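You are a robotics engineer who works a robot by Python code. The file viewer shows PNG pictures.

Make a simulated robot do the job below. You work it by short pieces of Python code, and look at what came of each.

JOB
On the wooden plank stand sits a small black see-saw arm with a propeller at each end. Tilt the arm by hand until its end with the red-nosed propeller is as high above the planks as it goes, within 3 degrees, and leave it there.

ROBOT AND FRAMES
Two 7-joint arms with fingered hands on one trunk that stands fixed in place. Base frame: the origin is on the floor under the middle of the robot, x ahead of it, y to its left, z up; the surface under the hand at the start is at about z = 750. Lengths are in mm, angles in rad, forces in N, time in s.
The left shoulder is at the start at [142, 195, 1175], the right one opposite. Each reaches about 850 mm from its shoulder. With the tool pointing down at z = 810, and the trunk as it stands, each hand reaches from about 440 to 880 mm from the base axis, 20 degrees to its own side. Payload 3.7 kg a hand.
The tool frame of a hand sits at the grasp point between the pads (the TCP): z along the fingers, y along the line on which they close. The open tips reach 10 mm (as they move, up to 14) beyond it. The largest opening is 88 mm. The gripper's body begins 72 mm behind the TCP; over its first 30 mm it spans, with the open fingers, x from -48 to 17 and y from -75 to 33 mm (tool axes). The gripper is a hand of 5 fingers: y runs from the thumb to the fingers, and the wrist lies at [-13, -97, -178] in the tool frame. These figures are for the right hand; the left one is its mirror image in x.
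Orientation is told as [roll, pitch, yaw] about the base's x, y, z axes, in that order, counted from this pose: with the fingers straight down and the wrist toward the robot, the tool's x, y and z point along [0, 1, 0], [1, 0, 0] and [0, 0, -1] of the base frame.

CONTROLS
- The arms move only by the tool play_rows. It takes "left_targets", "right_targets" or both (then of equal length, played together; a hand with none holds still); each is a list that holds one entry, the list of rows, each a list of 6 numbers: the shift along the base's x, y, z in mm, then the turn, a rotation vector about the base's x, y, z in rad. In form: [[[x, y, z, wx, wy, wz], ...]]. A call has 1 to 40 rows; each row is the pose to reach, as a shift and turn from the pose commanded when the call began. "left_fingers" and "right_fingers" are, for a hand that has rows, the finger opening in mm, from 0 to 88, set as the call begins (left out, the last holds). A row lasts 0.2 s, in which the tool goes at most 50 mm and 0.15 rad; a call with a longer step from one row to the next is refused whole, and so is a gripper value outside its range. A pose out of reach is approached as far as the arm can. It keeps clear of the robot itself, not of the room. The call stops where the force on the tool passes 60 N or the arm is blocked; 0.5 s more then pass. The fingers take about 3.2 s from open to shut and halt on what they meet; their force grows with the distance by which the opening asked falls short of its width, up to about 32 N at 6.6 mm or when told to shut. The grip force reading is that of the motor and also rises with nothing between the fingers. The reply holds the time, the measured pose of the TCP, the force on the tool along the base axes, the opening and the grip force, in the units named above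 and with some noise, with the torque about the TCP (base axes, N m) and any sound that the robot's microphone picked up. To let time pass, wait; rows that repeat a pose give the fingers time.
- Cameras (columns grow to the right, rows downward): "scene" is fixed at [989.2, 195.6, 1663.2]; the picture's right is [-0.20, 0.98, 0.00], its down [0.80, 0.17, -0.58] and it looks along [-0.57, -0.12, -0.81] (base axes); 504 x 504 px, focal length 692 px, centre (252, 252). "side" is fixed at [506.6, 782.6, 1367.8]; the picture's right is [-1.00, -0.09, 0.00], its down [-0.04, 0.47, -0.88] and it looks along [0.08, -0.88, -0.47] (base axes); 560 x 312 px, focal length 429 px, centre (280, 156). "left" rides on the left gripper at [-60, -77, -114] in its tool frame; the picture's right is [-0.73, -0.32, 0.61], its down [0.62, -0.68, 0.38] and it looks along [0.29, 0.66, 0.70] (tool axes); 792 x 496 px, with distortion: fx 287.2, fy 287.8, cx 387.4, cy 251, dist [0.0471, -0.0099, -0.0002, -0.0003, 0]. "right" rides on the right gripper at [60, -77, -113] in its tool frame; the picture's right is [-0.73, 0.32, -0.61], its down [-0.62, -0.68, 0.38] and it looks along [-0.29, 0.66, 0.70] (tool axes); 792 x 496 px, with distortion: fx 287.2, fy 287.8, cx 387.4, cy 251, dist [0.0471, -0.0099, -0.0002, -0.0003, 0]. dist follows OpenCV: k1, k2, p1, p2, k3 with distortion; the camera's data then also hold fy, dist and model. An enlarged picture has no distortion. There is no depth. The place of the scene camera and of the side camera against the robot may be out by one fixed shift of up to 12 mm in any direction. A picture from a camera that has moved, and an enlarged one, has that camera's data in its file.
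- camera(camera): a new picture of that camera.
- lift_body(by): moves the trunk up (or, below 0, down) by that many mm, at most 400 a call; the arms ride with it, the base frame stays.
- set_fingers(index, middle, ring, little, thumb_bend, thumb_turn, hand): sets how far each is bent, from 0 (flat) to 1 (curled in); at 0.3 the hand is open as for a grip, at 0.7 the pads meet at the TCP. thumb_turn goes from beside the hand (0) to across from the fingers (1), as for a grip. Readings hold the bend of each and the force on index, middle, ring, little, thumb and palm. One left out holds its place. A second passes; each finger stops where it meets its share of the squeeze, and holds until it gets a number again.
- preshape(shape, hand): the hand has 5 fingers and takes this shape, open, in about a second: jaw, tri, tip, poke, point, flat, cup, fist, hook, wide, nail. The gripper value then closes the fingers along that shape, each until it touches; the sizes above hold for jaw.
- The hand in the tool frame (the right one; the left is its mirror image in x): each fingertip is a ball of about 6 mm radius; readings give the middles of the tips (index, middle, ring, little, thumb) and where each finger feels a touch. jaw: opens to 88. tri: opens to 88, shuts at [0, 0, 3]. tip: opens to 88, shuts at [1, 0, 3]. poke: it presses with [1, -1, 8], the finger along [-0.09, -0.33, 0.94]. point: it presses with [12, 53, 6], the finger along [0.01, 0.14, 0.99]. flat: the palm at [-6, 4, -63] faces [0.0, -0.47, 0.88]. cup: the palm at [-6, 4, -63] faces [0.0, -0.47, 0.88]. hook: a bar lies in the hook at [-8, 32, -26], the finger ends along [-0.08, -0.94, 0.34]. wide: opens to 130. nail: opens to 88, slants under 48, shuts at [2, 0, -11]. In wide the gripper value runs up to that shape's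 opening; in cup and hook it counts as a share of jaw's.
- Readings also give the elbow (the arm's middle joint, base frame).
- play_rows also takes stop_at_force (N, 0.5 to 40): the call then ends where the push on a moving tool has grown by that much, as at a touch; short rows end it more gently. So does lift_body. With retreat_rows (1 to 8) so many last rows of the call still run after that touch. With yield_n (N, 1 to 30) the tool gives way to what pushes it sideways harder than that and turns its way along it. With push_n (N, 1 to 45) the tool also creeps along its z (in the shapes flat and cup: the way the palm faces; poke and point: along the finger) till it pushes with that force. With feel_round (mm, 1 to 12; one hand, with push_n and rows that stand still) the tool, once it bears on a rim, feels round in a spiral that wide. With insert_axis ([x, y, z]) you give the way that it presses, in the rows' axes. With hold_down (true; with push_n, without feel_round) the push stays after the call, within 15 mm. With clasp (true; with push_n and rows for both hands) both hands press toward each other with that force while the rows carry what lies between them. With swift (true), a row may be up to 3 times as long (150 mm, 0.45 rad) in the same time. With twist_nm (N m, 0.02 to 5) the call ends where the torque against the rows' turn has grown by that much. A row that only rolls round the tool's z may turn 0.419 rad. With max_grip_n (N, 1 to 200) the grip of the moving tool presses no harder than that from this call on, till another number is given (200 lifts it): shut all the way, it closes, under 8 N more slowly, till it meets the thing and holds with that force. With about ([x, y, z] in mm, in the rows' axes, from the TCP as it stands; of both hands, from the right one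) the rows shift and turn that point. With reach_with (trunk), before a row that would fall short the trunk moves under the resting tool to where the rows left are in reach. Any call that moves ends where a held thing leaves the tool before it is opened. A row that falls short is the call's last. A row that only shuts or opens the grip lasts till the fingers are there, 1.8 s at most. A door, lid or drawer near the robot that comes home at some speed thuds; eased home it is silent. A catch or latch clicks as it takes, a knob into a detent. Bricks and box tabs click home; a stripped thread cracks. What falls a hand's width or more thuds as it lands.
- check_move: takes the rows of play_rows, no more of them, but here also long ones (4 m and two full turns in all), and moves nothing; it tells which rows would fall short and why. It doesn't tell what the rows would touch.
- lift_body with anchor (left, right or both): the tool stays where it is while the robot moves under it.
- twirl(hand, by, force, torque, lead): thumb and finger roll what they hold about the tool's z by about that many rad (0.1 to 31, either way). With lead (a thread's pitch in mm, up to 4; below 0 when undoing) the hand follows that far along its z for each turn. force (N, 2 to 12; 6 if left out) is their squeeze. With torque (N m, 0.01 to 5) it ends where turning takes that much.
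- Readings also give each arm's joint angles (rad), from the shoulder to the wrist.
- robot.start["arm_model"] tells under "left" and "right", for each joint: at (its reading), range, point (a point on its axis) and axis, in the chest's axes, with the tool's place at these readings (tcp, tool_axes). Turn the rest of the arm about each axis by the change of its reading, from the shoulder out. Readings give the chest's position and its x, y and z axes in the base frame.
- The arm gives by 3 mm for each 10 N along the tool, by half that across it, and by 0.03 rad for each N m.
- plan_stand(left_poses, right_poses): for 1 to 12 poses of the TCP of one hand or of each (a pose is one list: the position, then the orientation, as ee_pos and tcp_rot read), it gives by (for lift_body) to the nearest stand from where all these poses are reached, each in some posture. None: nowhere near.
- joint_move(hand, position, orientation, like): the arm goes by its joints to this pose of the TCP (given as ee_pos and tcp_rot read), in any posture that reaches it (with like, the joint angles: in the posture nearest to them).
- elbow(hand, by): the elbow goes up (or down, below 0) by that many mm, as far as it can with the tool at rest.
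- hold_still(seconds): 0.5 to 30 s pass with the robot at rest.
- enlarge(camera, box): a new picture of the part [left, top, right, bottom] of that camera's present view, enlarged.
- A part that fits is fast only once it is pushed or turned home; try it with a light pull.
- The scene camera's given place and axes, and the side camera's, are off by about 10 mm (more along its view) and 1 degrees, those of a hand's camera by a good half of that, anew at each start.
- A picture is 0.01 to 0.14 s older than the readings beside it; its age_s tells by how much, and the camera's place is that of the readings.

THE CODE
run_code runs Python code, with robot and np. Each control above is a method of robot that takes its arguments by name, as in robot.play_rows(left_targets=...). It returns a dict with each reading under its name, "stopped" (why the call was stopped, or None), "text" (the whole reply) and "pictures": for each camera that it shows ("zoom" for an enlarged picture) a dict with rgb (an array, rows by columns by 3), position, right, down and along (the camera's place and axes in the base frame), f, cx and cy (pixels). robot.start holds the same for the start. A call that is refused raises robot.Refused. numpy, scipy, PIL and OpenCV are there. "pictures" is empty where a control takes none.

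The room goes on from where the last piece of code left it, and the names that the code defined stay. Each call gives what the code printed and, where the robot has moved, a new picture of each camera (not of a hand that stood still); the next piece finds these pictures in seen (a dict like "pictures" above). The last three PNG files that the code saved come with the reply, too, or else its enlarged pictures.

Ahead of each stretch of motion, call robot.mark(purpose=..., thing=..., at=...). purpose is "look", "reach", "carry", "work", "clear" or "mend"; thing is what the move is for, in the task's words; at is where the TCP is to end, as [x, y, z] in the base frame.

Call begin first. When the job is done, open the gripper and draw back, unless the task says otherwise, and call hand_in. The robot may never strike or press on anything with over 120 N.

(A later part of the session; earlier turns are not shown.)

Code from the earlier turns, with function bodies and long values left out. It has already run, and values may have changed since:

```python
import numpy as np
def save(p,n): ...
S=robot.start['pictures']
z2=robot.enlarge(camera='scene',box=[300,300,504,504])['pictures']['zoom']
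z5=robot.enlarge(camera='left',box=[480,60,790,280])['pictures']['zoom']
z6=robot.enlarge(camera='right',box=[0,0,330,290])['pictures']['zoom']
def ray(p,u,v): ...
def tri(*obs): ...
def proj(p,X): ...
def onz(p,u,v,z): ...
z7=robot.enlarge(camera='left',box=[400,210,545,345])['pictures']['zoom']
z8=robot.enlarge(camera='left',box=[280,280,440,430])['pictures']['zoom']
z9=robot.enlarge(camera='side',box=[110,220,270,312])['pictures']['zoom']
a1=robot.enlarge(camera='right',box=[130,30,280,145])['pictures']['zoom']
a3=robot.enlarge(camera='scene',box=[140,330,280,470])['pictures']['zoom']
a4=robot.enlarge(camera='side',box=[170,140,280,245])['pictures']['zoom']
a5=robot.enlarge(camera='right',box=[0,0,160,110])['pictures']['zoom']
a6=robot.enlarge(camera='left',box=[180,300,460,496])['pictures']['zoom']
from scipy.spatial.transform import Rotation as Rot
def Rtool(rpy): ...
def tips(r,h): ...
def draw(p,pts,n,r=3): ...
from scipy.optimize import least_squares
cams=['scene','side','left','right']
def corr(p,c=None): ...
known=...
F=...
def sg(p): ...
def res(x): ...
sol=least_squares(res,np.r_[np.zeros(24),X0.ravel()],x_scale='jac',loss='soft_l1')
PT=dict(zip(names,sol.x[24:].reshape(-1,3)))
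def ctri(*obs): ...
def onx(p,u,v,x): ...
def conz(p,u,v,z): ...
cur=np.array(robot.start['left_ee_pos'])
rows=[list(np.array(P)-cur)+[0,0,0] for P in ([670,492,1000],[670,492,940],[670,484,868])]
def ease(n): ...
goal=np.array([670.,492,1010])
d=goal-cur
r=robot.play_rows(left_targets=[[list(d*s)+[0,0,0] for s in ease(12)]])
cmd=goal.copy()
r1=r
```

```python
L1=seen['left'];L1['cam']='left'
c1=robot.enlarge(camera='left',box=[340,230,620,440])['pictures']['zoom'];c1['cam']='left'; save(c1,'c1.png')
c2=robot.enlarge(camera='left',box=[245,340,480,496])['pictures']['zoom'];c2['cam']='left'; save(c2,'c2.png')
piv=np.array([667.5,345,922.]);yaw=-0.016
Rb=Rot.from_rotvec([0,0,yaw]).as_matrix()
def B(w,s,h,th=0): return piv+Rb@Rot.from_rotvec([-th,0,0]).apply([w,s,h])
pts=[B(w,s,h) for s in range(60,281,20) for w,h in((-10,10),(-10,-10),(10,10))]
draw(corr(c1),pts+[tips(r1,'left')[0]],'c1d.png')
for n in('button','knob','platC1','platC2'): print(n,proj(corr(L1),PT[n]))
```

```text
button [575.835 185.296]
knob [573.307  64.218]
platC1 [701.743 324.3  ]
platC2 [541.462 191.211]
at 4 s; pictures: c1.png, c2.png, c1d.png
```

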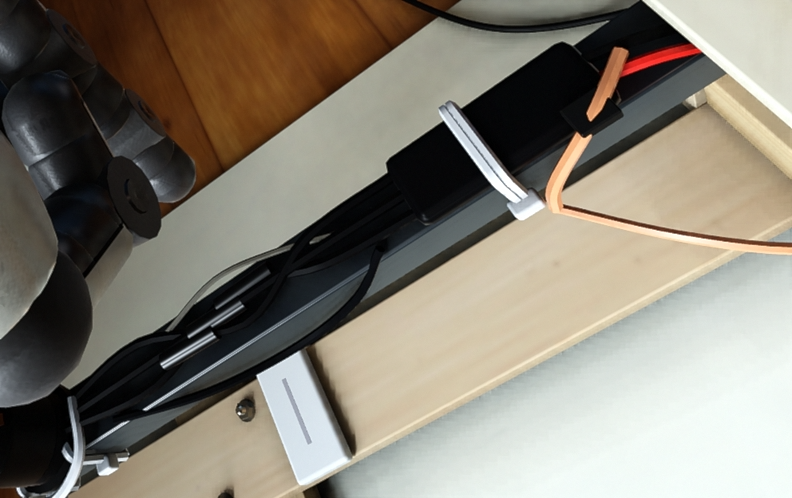

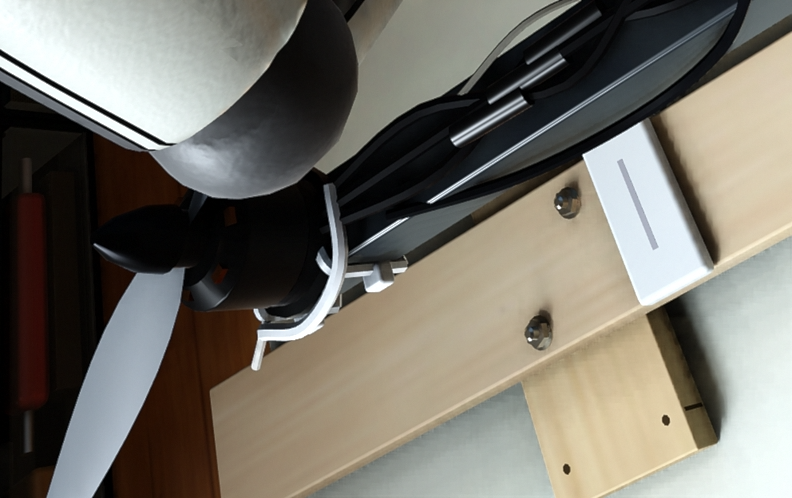

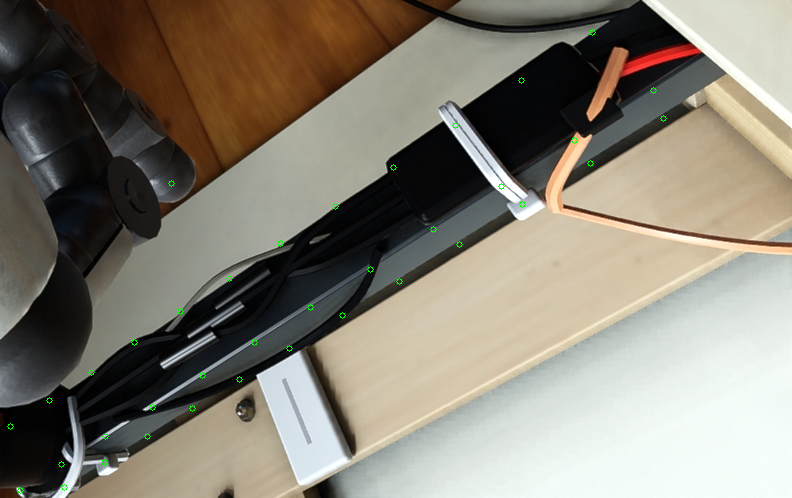

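```python
c3=robot.enlarge(camera='left',box=[500,40,760,340])['pictures']['zoom'];c3['cam']='left'; save(c3,'c3.png')
F['button'].append((L1,573.5,185));F['knob'].append((L1,571,65));F['platC1'].append((L1,696,320.5));F['platC2'].append((L1,539.5,191))
F['tieLhead']=[(c1,527,207),(z7,146,391)]
F['tieLfar']=[(c1,447,104),(z7,104,332)]
F['escLfar']=[(c1,388,161),(z7,73,363)]
F['padLc']=[(c2,648,120),(z8,478,225)]
F['padLc2']=[(c2,584,156),(z8,449,245)]
F['plankLF']=[(c2,210,389),(z8,245,398)]
known.append((c1,tips(r1,'left')[0],169,177))
names=list(F);X0=np.array([ctri(*F[n])[0] for n in names])
sol=least_squares(res,np.r_[sol.x[:24],X0.ravel()],x_scale='jac',loss='soft_l1')
CAL={c:sol.x[6*i:6*i+6] for i,c in enumerate(cams)}
print(CAL, np.sqrt(np.mean(sol.fun**2)), np.abs(sol.fun).max())
PT=dict(zip(names,sol.x[24:].reshape(-1,3)))
for n in names: print(n,ctri(*F[n]))
zc=PT['shaft'][2]
print('top near',[conz(c1,u,v,zc+10) for u,v in((146,408),(250,340),(365,266),(700,57))])
print('bot near',[conz(c1,u,v,zc-10) for u,v in((400,272),(500,205),(720,75))])
print('scene far bottom',conz(a3,200,257,zc-10),conz(a3,500,320,zc-10),conz(z2,230,355,zc-10))
print('black nose',conz(c2,95,245,PT['nosetip'][2]), onx(c2,95,245,672))
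```

```text
{'scene': array([-3.39 , -5.94 , 16.701, -0.002,  0.005,  0.002]), 'side': array([16.153,  7.071, -6.928, -0.005,  0.001,  0.003]), 'left': array([ 5.266,  2.835,  7.882,  0.003, -0.003, -0.002]), 'right': array([ 2.257, -1.038,  2.002,  0.002,  0.007, -0.004])} 0.5360087556666089 2.7725020150301702
nosetip (array([664.1,  79.3, 985.6]), [0.3, 0.1, 0.4, 0.4])
ptip_out (array([672.2,  16. , 964.2]), [0.3, 0.0, 0.2, 0.3])
ptip_in (array([656.9, 142.2, 964.3]), [0.2, 0.1, 0.5, 0.6])
nutN (array([646.6,  22.8, 800.3]), [0.7, 1.1, 0.4, 0.8])
nutF (array([678. ,  48.4, 799.7]), [0.8, 1.2, 0.4, 1.3])
hole1 (array([610.6,   6.7, 780.8]), [0.2, 0.2, 0.2, 0.4])
hole2 (array([611.4,  49.8, 780.9]), [0.1, 0.1, 0.1])
hole3 (array([716. ,  10. , 780.4]), [0.1, 0.1, 0.0])
hole4 (array([716.7,  43.9, 780.6]), [0.3, 0.4, 0.2])
plankN (array([ 636.8, -105.2,  794.1]), [1.2, 0.7, 0.4, 1.9])
plankF (array([ 683.3, -105.8,  794.6]), [0.7, 0.6, 0.5, 0.7])
slotN (array([650.5,  94.7, 801.9]), [0.3, 1.3, 0.7, 0.5])
slotF (array([678.9,  93.3, 801.3]), [0.4, 0.5, 0.3, 0.4])
shaft (array([556. , 346.8, 921.2]), [0.4, 0.4, 0.3])
button (array([695.1, 381.1, 949. ]), [0.7, 0.8, 1.5, 0.6])
knob (array([747.5, 337.4, 969.8]), [0.6, 0.8, 0.5, 0.4])
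platC1 (array([614.2, 394.5, 943.5]), [0.5, 0.4, 0.3, 0.2])
platC2 (array([708.6, 392.9, 944.3]), [0.2, 0.2, 0.7, 0.4])
platC3 (array([611.8, 327.6, 942.3]), [0.9, 0.8, 0.8])
screw (array([662.1, 298.4, 795.1]), [0.2, 0.3, 0.1])
tieLhead (array([655. , 444.3, 920.6]), [0.1, 0.1])
tieLfar (array([681.3, 443.1, 938.7]), [0.4, 0.4])
escLfar (array([679.1, 464.4, 937.2]), [0.0, 0.0])
padLc (array([688.1, 564.1, 814.9]), [0.4, 0.4])
padLc2 (array([691.5, 593.2, 809.3]), [0.2, 0.2])
plankLF (array([700.5, 813.7, 788. ]), [0.1, 0.1])
top near [array([662.1, 568.2, 931.3]), array([661.8, 526.6, 931.3]), array([661.3, 486.2, 931.3]), array([658.9, 393.2, 931.3])]
bot near [array([661.8, 483.8, 911.3]), array([662.3, 450.1, 911.3]), array([659.8, 389.1, 911.3])]
scene far bottom [673.7  64.1 911.3] [675.2 160.9 911.3] [678.1 289.1 911.3]
black nose [671.3 610.2 985.6] [672.  611.9 984.4]
at 4 s; pictures: c3.png
```

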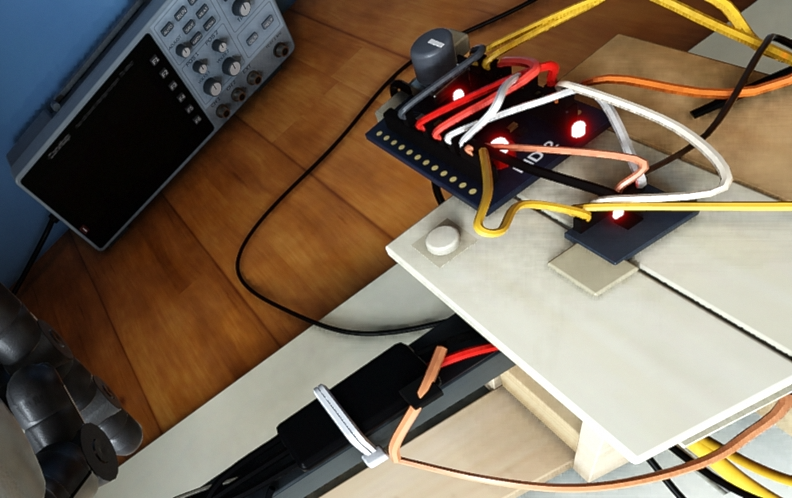

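```python
piv=np.array([668.5,345,921.3])
off=np.array([0.1,-1.3,-3.1])
def tcp_at(th,s=147,h=16): return B(0,s,h,np.radians(th))-off
g=tcp_at(0)+[0,0,14]
robot.mark(purpose='reach',thing='see-saw arm, the half opposite the red-nosed propeller',at=g.tolist())
r=robot.play_rows(left_targets=[[list((g-cmd)*s)+[0,0,0] for s in ease(4)]]);cmd=g
print(r['left_ee_pos'],r['left_wrist_force'],r['left_finger forces'])
robot.mark(purpose='work',thing='see-saw arm: press this half down to raise the red-nosed end',at=tcp_at(23).tolist())
P=[tcp_at(0)+[0,0,dz] for dz in(9.4,4.7,0)]+[tcp_at(t) for t in np.linspace(0,12,8)[1:]]
r=robot.play_rows(left_targets=[[list(p-cmd)+[0,0,0] for p in P]],stop_at_force=6)
print(P[-1]);print(r['text']);r2=r
```

```text
[671.3, 494.5, 952.9] [-0.2, -0.1, 0.9] [0.1, 0.1, 0.0, 0.0, 0.1, 0.1]
[670.754 493.395 909.487]
time: 8.0
left_ee_pos: [672.4, 493.1, 907.7]
left_tcp_rot: [0.001, 0.003, 0.0]
left_wrist_force: [0.2, -0.8, -0.5]
left_wrist_torque: [-0.01, -0.02, 0.01]
left_finger_gap: 0.2
left_grasp_force: 0.0
left_shape: poke
left_bend: [0.71, 0.93, 0.95, 0.96, 1.0, 1.0]
left_finger forces: [0.0, 0.0, 0.0, 0.1, 0.0, 0.0]
left_fingertips: [[-1.3, 0.1, 3.1], [6.4, -3.1, -38.9], [21.4, -5.7, -45.5], [30.7, -7.5, -52.2], [-5.0, -2.0, -34.6]]
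left_joint angles: [0.963, 1.056, -0.438, 1.333, 1.11, -1.079, -0.003]
left_elbow: [270.1, 476.2, 1052.1]
right_ee_pos: [478.7, -128.3, 1108.4]
right_tcp_rot: [0.0, 0.0, -0.001]
right_wrist_force: [0.2, 0.1, -0.1]
right_wrist_torque: [0.0, 0.0, 0.0]
right_finger_gap: 87.7
right_grasp_force: 0.1
right_shape: jaw
right_bend: [0.3, 0.3, 0.3, 0.3, 0.3, 0.97]
right_finger forces: [0.0, 0.1, 0.1, 0.0, 0.1, 0.0]
right_fingertips: [[4.9, 48.7, 1.7], [-8.5, 50.8, 2.9], [-23.1, 50.3, 0.4], [-35.7, 48.5, -15.9], [0.2, -49.1, 1.2]]
right_joint angles: [1.684, 0.785, -0.876, 2.466, 1.211, -2.009, 1.395]
right_elbow: [395.5, -412.3, 1141.0]
left joints allow a turn about the tool's z of: [1.047, -2.269]
trunk travel left (down, up): [-196.0, 219.0]
chest position: [123.2, -0.1, 1182.4]
chest axes: [[0.9507, 0.0, -0.31], [0.0, 1.0, 0.0], [0.31, 0.0, 0.9507]]
at 8 s; pictures: scene, left, side
```

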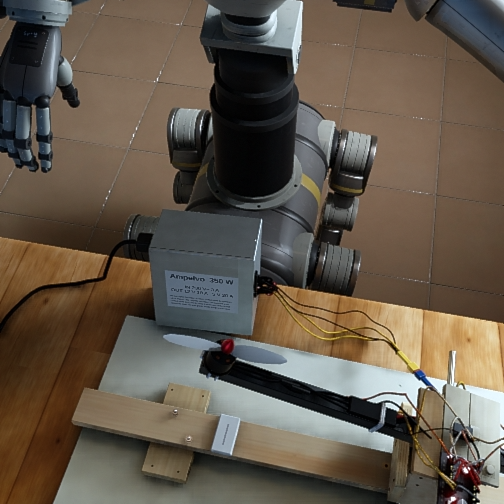

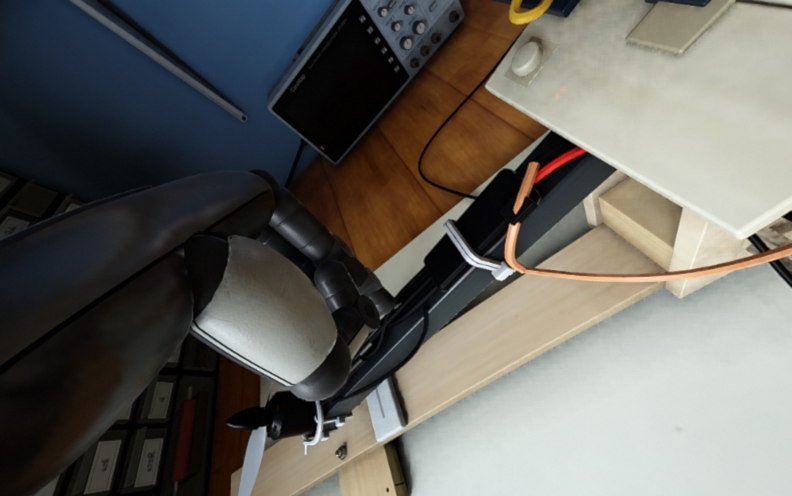

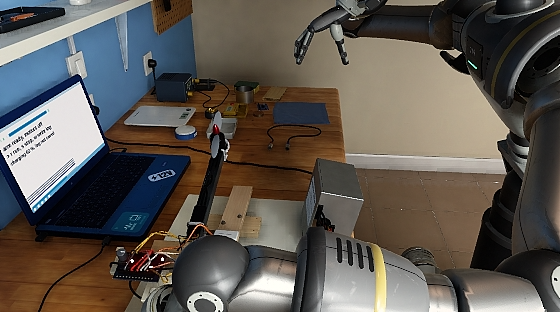

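```python
cmd=P[-1]
def zoom(cam,box,n=None):
    p=robot.enlarge(camera=cam,box=box)['pictures']['zoom'];p['cam']=cam
    if n: save(p,n)
    return p
d1=zoom('scene',[155,280,295,420],'d1.png');d2=zoom('side',[160,80,280,170],'d2.png');d3=zoom('left',[215,280,465,496],'d3.png')
nb=Rb.T@(PT['nosetip']-piv);print(nb)
for t in range(10,20): print(t,proj(corr(d1),B(*nb,np.radians(t))),proj(corr(d2),B(*nb,np.radians(t))),proj(corr(d3),B(0,266,64,np.radians(t))))
```

```text
[  -0.11  -265.756   64.34 ]
10 [232.852 252.703] [271.657 188.53 ] [  9.771 335.081]
11 [239.126 246.74 ] [270.221 182.583] [ 32.091 335.073]
12 [245.741 240.823] [268.741 176.7  ] [ 53.68  334.913]
13 [252.698 234.956] [267.219 170.882] [ 74.587 334.608]
14 [260.001 229.142] [265.652 165.13 ] [ 94.854 334.169]
15 [267.653 223.384] [264.042 159.447] [114.521 333.601]
16 [275.656 217.685] [262.386 153.835] [133.625 332.913]
17 [284.013 212.05 ] [260.686 148.294] [152.2   332.111]
18 [292.725 206.48 ] [258.94  142.827] [170.278 331.201]
19 [301.796 200.981] [257.147 137.436] [187.887 330.189]
at 8 s; pictures: d1.png, d2.png, d3.png
```

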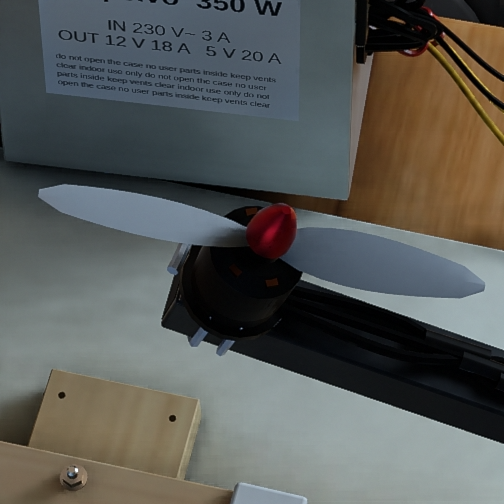

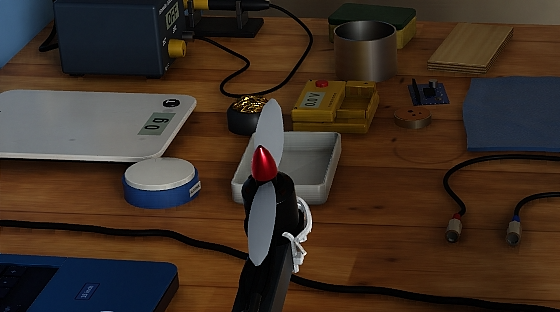

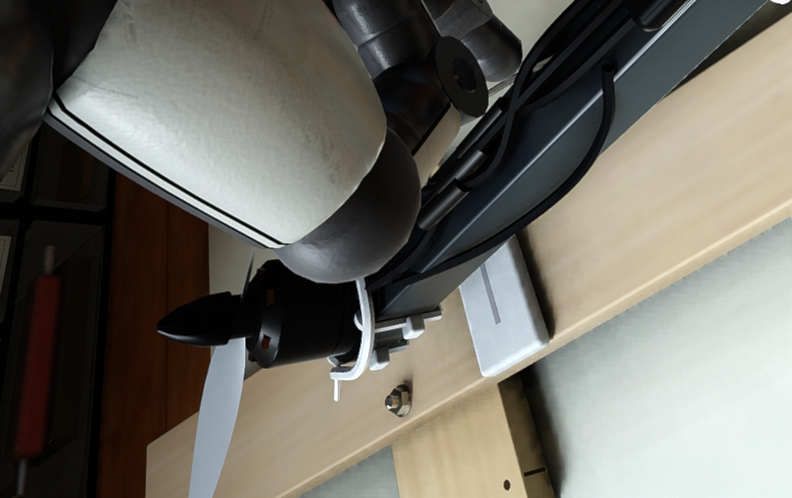

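```python
robot.mark(purpose='work',thing='see-saw arm: press this half down to its stop',at=tcp_at(21).tolist())
P=[tcp_at(t) for t in np.linspace(12,26,19)[1:]]
r=robot.play_rows(left_targets=[[list(p-cmd)+[0,0,0] for p in P]],stop_at_force=3)
print(r['stopped']);print(r['text']);r3=r
e1=zoom('scene',[155,280,295,420],'e1.png');e2=zoom('side',[160,80,280,170],'e2.png');e3=zoom('left',[215,280,465,496],'e3.png')
for t in range(19,28): print(t,proj(corr(e1),B(*nb,np.radians(t))),proj(corr(e2),B(*nb,np.radians(t))),proj(corr(e3),B(0,266,64,np.radians(t))))
```

```text
stopped in row 13 (left hand): the force on the tool changed by as much as was asked; the commanded pose now lies on the row's line, as far along as the tool got
time: 11.5
left_ee_pos: [671.0, 488.7, 887.3]
left_tcp_rot: [0.001, 0.003, 0.0]
left_wrist_force: [-0.9, 1.4, 0.2]
left_wrist_torque: [-0.01, 0.03, 0.0]
left_finger_gap: 0.2
left_grasp_force: 0.2
left_shape: poke
left_bend: [0.71, 0.93, 0.95, 0.96, 1.0, 1.0]
left_finger forces: [1.4, 0.1, 0.1, 0.1, 0.0, 0.0]
left_fingertips: [[-1.6, -1.0, 2.0], [6.4, -3.1, -38.9], [21.4, -5.7, -45.5], [30.7, -7.5, -52.2], [-5.1, -3.1, -34.0]]
left_touch: [[-4.0, 3.5, 7.5], -, -, -, -]
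left_joint angles: [0.929, 1.04, -0.442, 1.325, 1.096, -1.038, 0.0]
left_elbow: [266.5, 476.4, 1044.4]
right_ee_pos: [478.4, -128.3, 1108.5]
right_tcp_rot: [0.0, 0.0, -0.001]
right_wrist_force: [0.7, -0.5, 0.0]
right_wrist_torque: [-0.02, -0.03, 0.03]
right_finger_gap: 87.7
right_grasp_force: 0.0
right_shape: jaw
right_bend: [0.3, 0.3, 0.3, 0.3, 0.3, 0.97]
right_finger forces: [0.1, 0.0, 0.1, 0.0, 0.1, 0.0]
right_fingertips: [[4.9, 48.7, 1.7], [-8.5, 50.8, 2.9], [-23.1, 50.3, 0.4], [-35.7, 48.5, -15.9], [0.2, -49.1, 1.2]]
right_joint angles: [1.684, 0.785, -0.876, 2.466, 1.211, -2.009, 1.395]
right_elbow: [395.5, -412.3, 1141.0]
left joints allow a turn about the tool's z of: [1.047, -2.269]
trunk travel left (down, up): [-197.0, 219.0]
chest position: [122.9, -0.1, 1182.4]
chest axes: [[0.9508, 0.0, -0.3098], [0.0, 1.0, 0.0], [0.3098, 0.0, 0.9508]]
stopped in row 13 (left hand): the force on the tool changed by as much as was asked; the commanded pose now lies on the row's line, as far along as the tool got
19 [301.796 200.981] [257.147 137.436] [ 97.496 330.585]
20 [311.227 195.554] [255.308 132.123] [117.543 329.403]
21 [321.02  190.205] [253.422 126.89 ] [137.026 328.124]
22 [331.176 184.935] [251.488 121.739] [155.98  326.752]
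23 [341.697 179.75 ] [249.506 116.673] [174.435 325.292]
24 [352.584 174.653] [247.474 111.693] [192.421 323.747]
25 [363.838 169.647] [245.394 106.803] [209.965 322.123]
26 [375.459 164.736] [243.263 102.004] [227.091 320.42 ]
27 [387.449 159.925] [241.082  97.299] [243.822 318.644]
at 11 s; pictures: scene, left, side, e1.png, e2.png, e3.png
```

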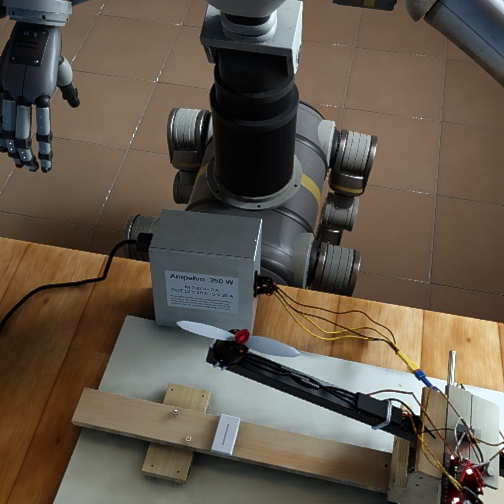

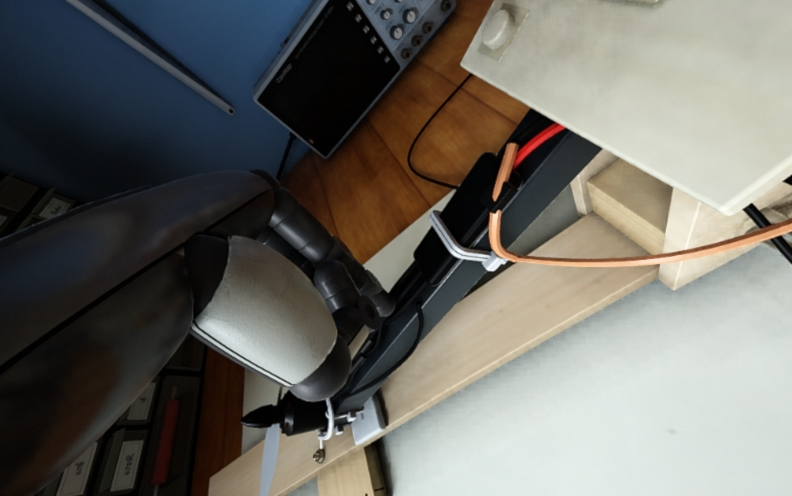

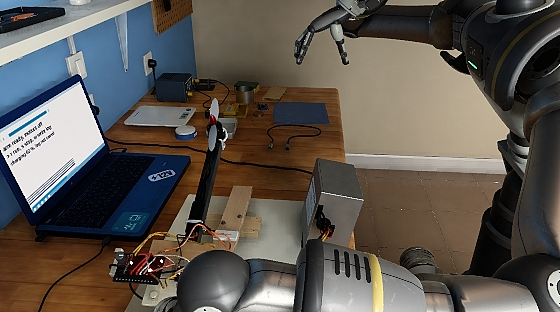

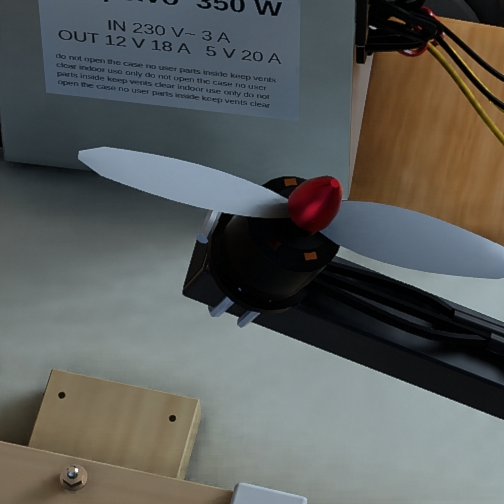

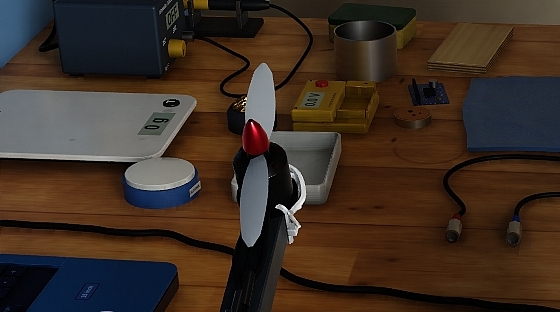

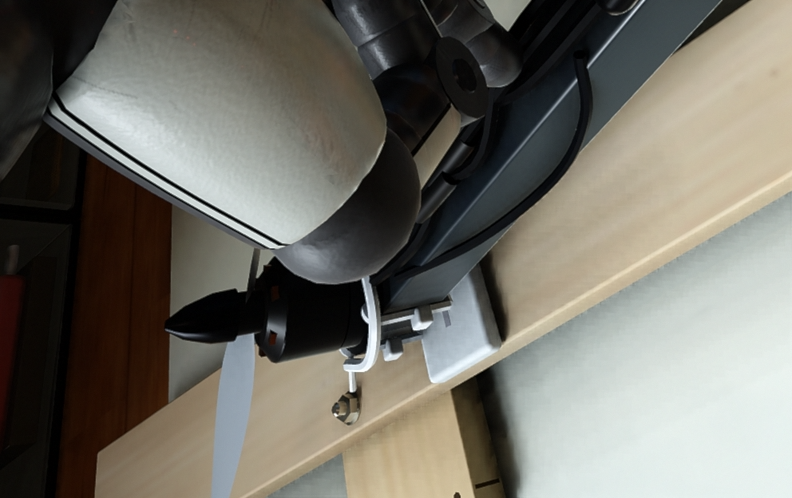

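```python
f1=zoom('left',[310,380,400,455],'f1.png')
th=np.radians(22.5)
print([B(w,281,-10,th) for w in(-10,10)])
print('pad near corners',ctri((c2,645,304),(d3,484,375),(e3,434,382)),ctri((c2,711,266),(d3,547,340),(e3,498,345)))
print('slot near',ctri((c2,656,248),(d3,498,322),(e3,449,326)))
print('nut',ctri((c2,535,333),(d3,392,402),(e3,340,410)))
draw(corr(f1),[B(w,s,h,th) for w in(-10,) for s in(240,260,281) for h in(-10,10)],'f1d.png')
```

```text
[array([662.594, 600.911, 804.527]), array([682.591, 600.591, 804.527])]
pad near corners (array([647.2, 595.8, 803.4]), [0.9, 1.3, 0.7]) (array([648.1, 572.4, 797.7]), [0.6, 1.0, 0.4])
slot near (array([658.9, 584.7, 803.4]), [0.8, 1.2, 0.6])
nut (array([655.2, 637.7, 803.9]), [0.7, 1.2, 0.7])
at 11 s; pictures: f1.png, f1d.png
```

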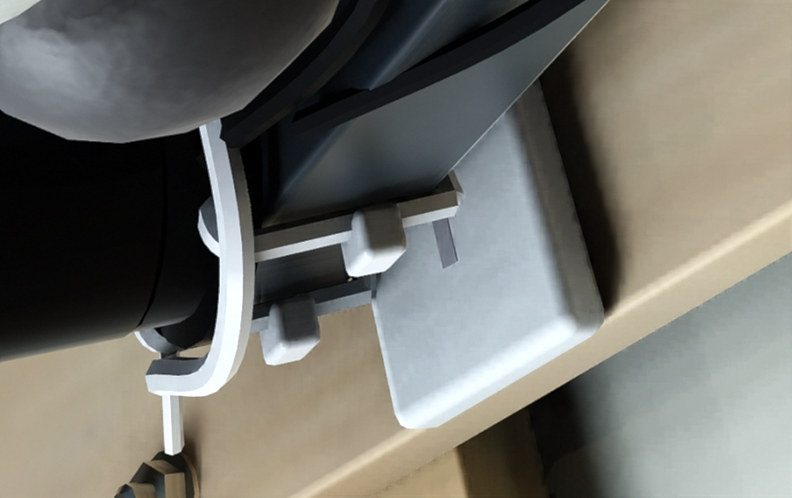

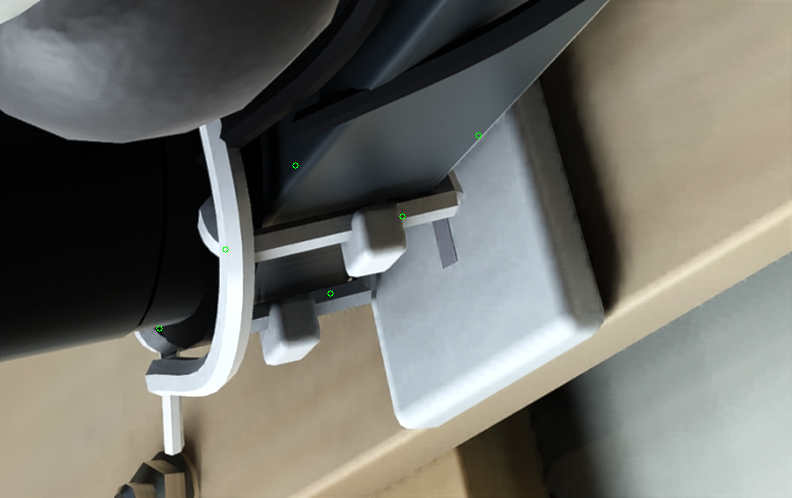

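```python
p0=np.array(r3['left_ee_pos']);end=np.array([550.,470,1110])
robot.mark(purpose='clear',thing='see-saw arm',at=end.tolist())
c=np.array([0,4,170.]);d=end-p0
rows=[list(2*s*(1-s)*c+s*s*d)+[0,0,0] for s in ease(12)]
r=robot.play_rows(left_targets=[rows]);print(r['stopped'],r['left_ee_pos'])
g0=zoom('scene',[155,280,295,420])
r=robot.preshape(shape='jaw',hand='left');print(r['time'],r['left_finger_gap'],r['left_wrist_force'])
g1=zoom('scene',[155,280,295,420],'g1.png');g2=zoom('side',[160,80,280,170],'g2.png');g3=zoom('right',[0,0,330,290],'g3.png')
def red(p,box):
    a=p['rgb'].astype(int)[box[1]:box[3],box[0]:box[2]];m=(a[...,0]>60)&(a[...,0]>3.5*a[...,1]);v,u=np.nonzero(m);return np.median(u)+box[0],np.median(v)+box[1],m.sum()
for p in(e1,g0,g1): print(red(p,(200,150,350,300)))
for p in(e2,g2): print(red(p,(220,100,300,220)))
```

```text
None [548.6, 471.6, 1110.0]
15.3 81.4 [-0.3, 0.9, -0.2]
(np.float64(313.0), np.float64(196.0), np.int64(1194))
(np.float64(313.0), np.float64(196.0), np.int64(1171))
(np.float64(313.0), np.float64(197.0), np.int64(1178))
(np.float64(256.0), np.float64(140.0), np.int64(519))
(np.float64(256.0), np.float64(140.0), np.int64(498))
at 15 s; pictures: scene, left, side, g1.png, g2.png, g3.png
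```

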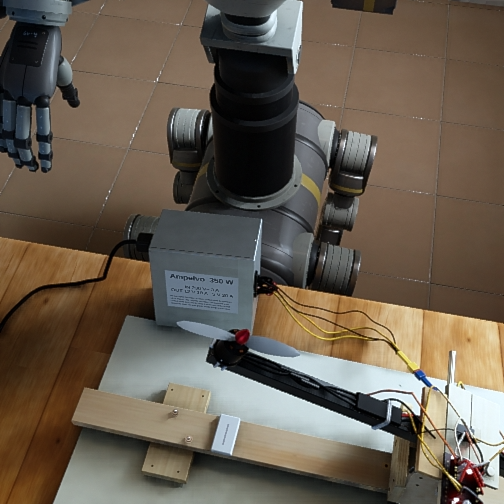

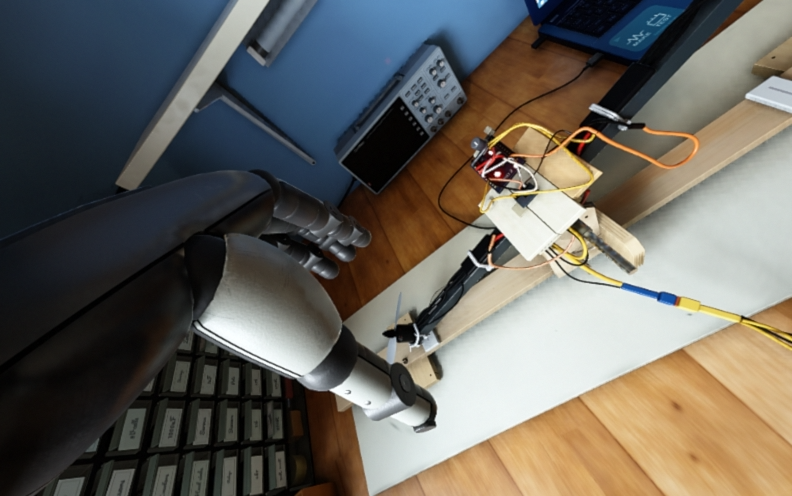

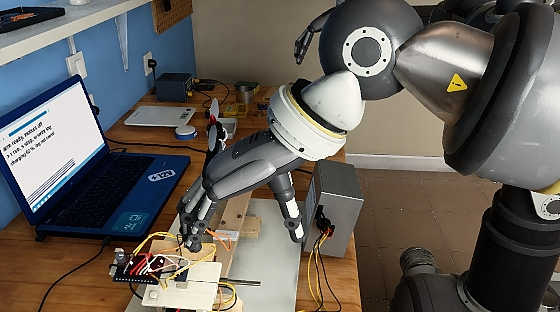

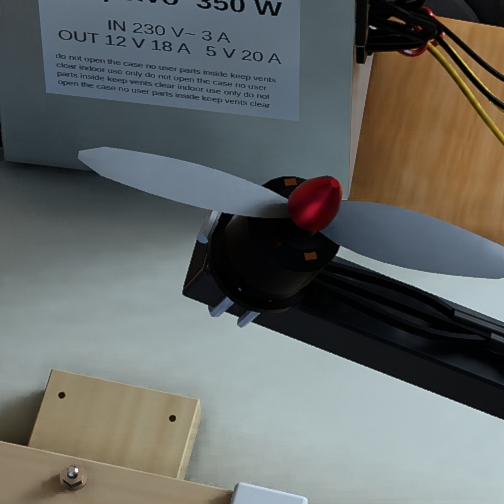

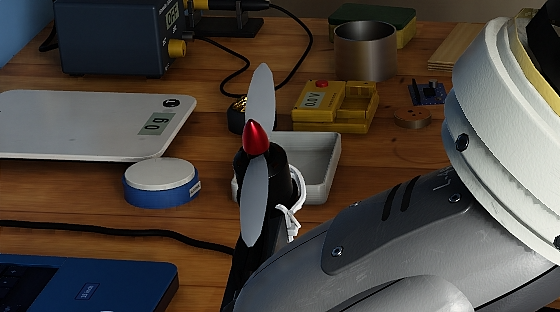

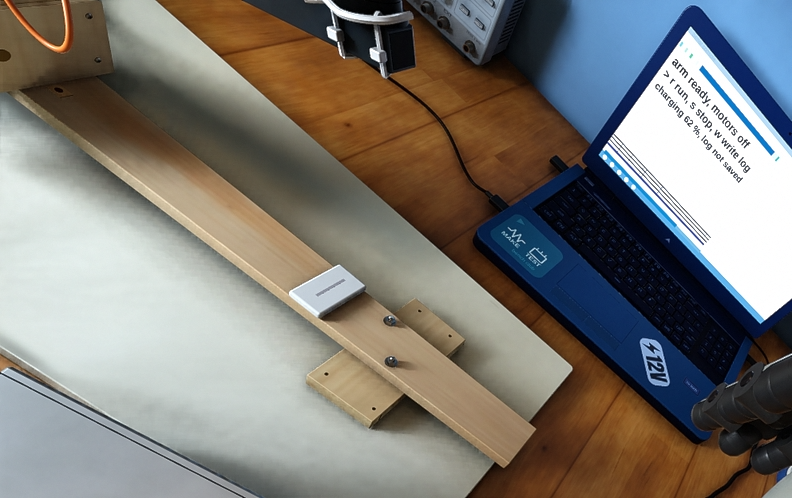

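Request:
hand_in()

```text
Handed in.
```

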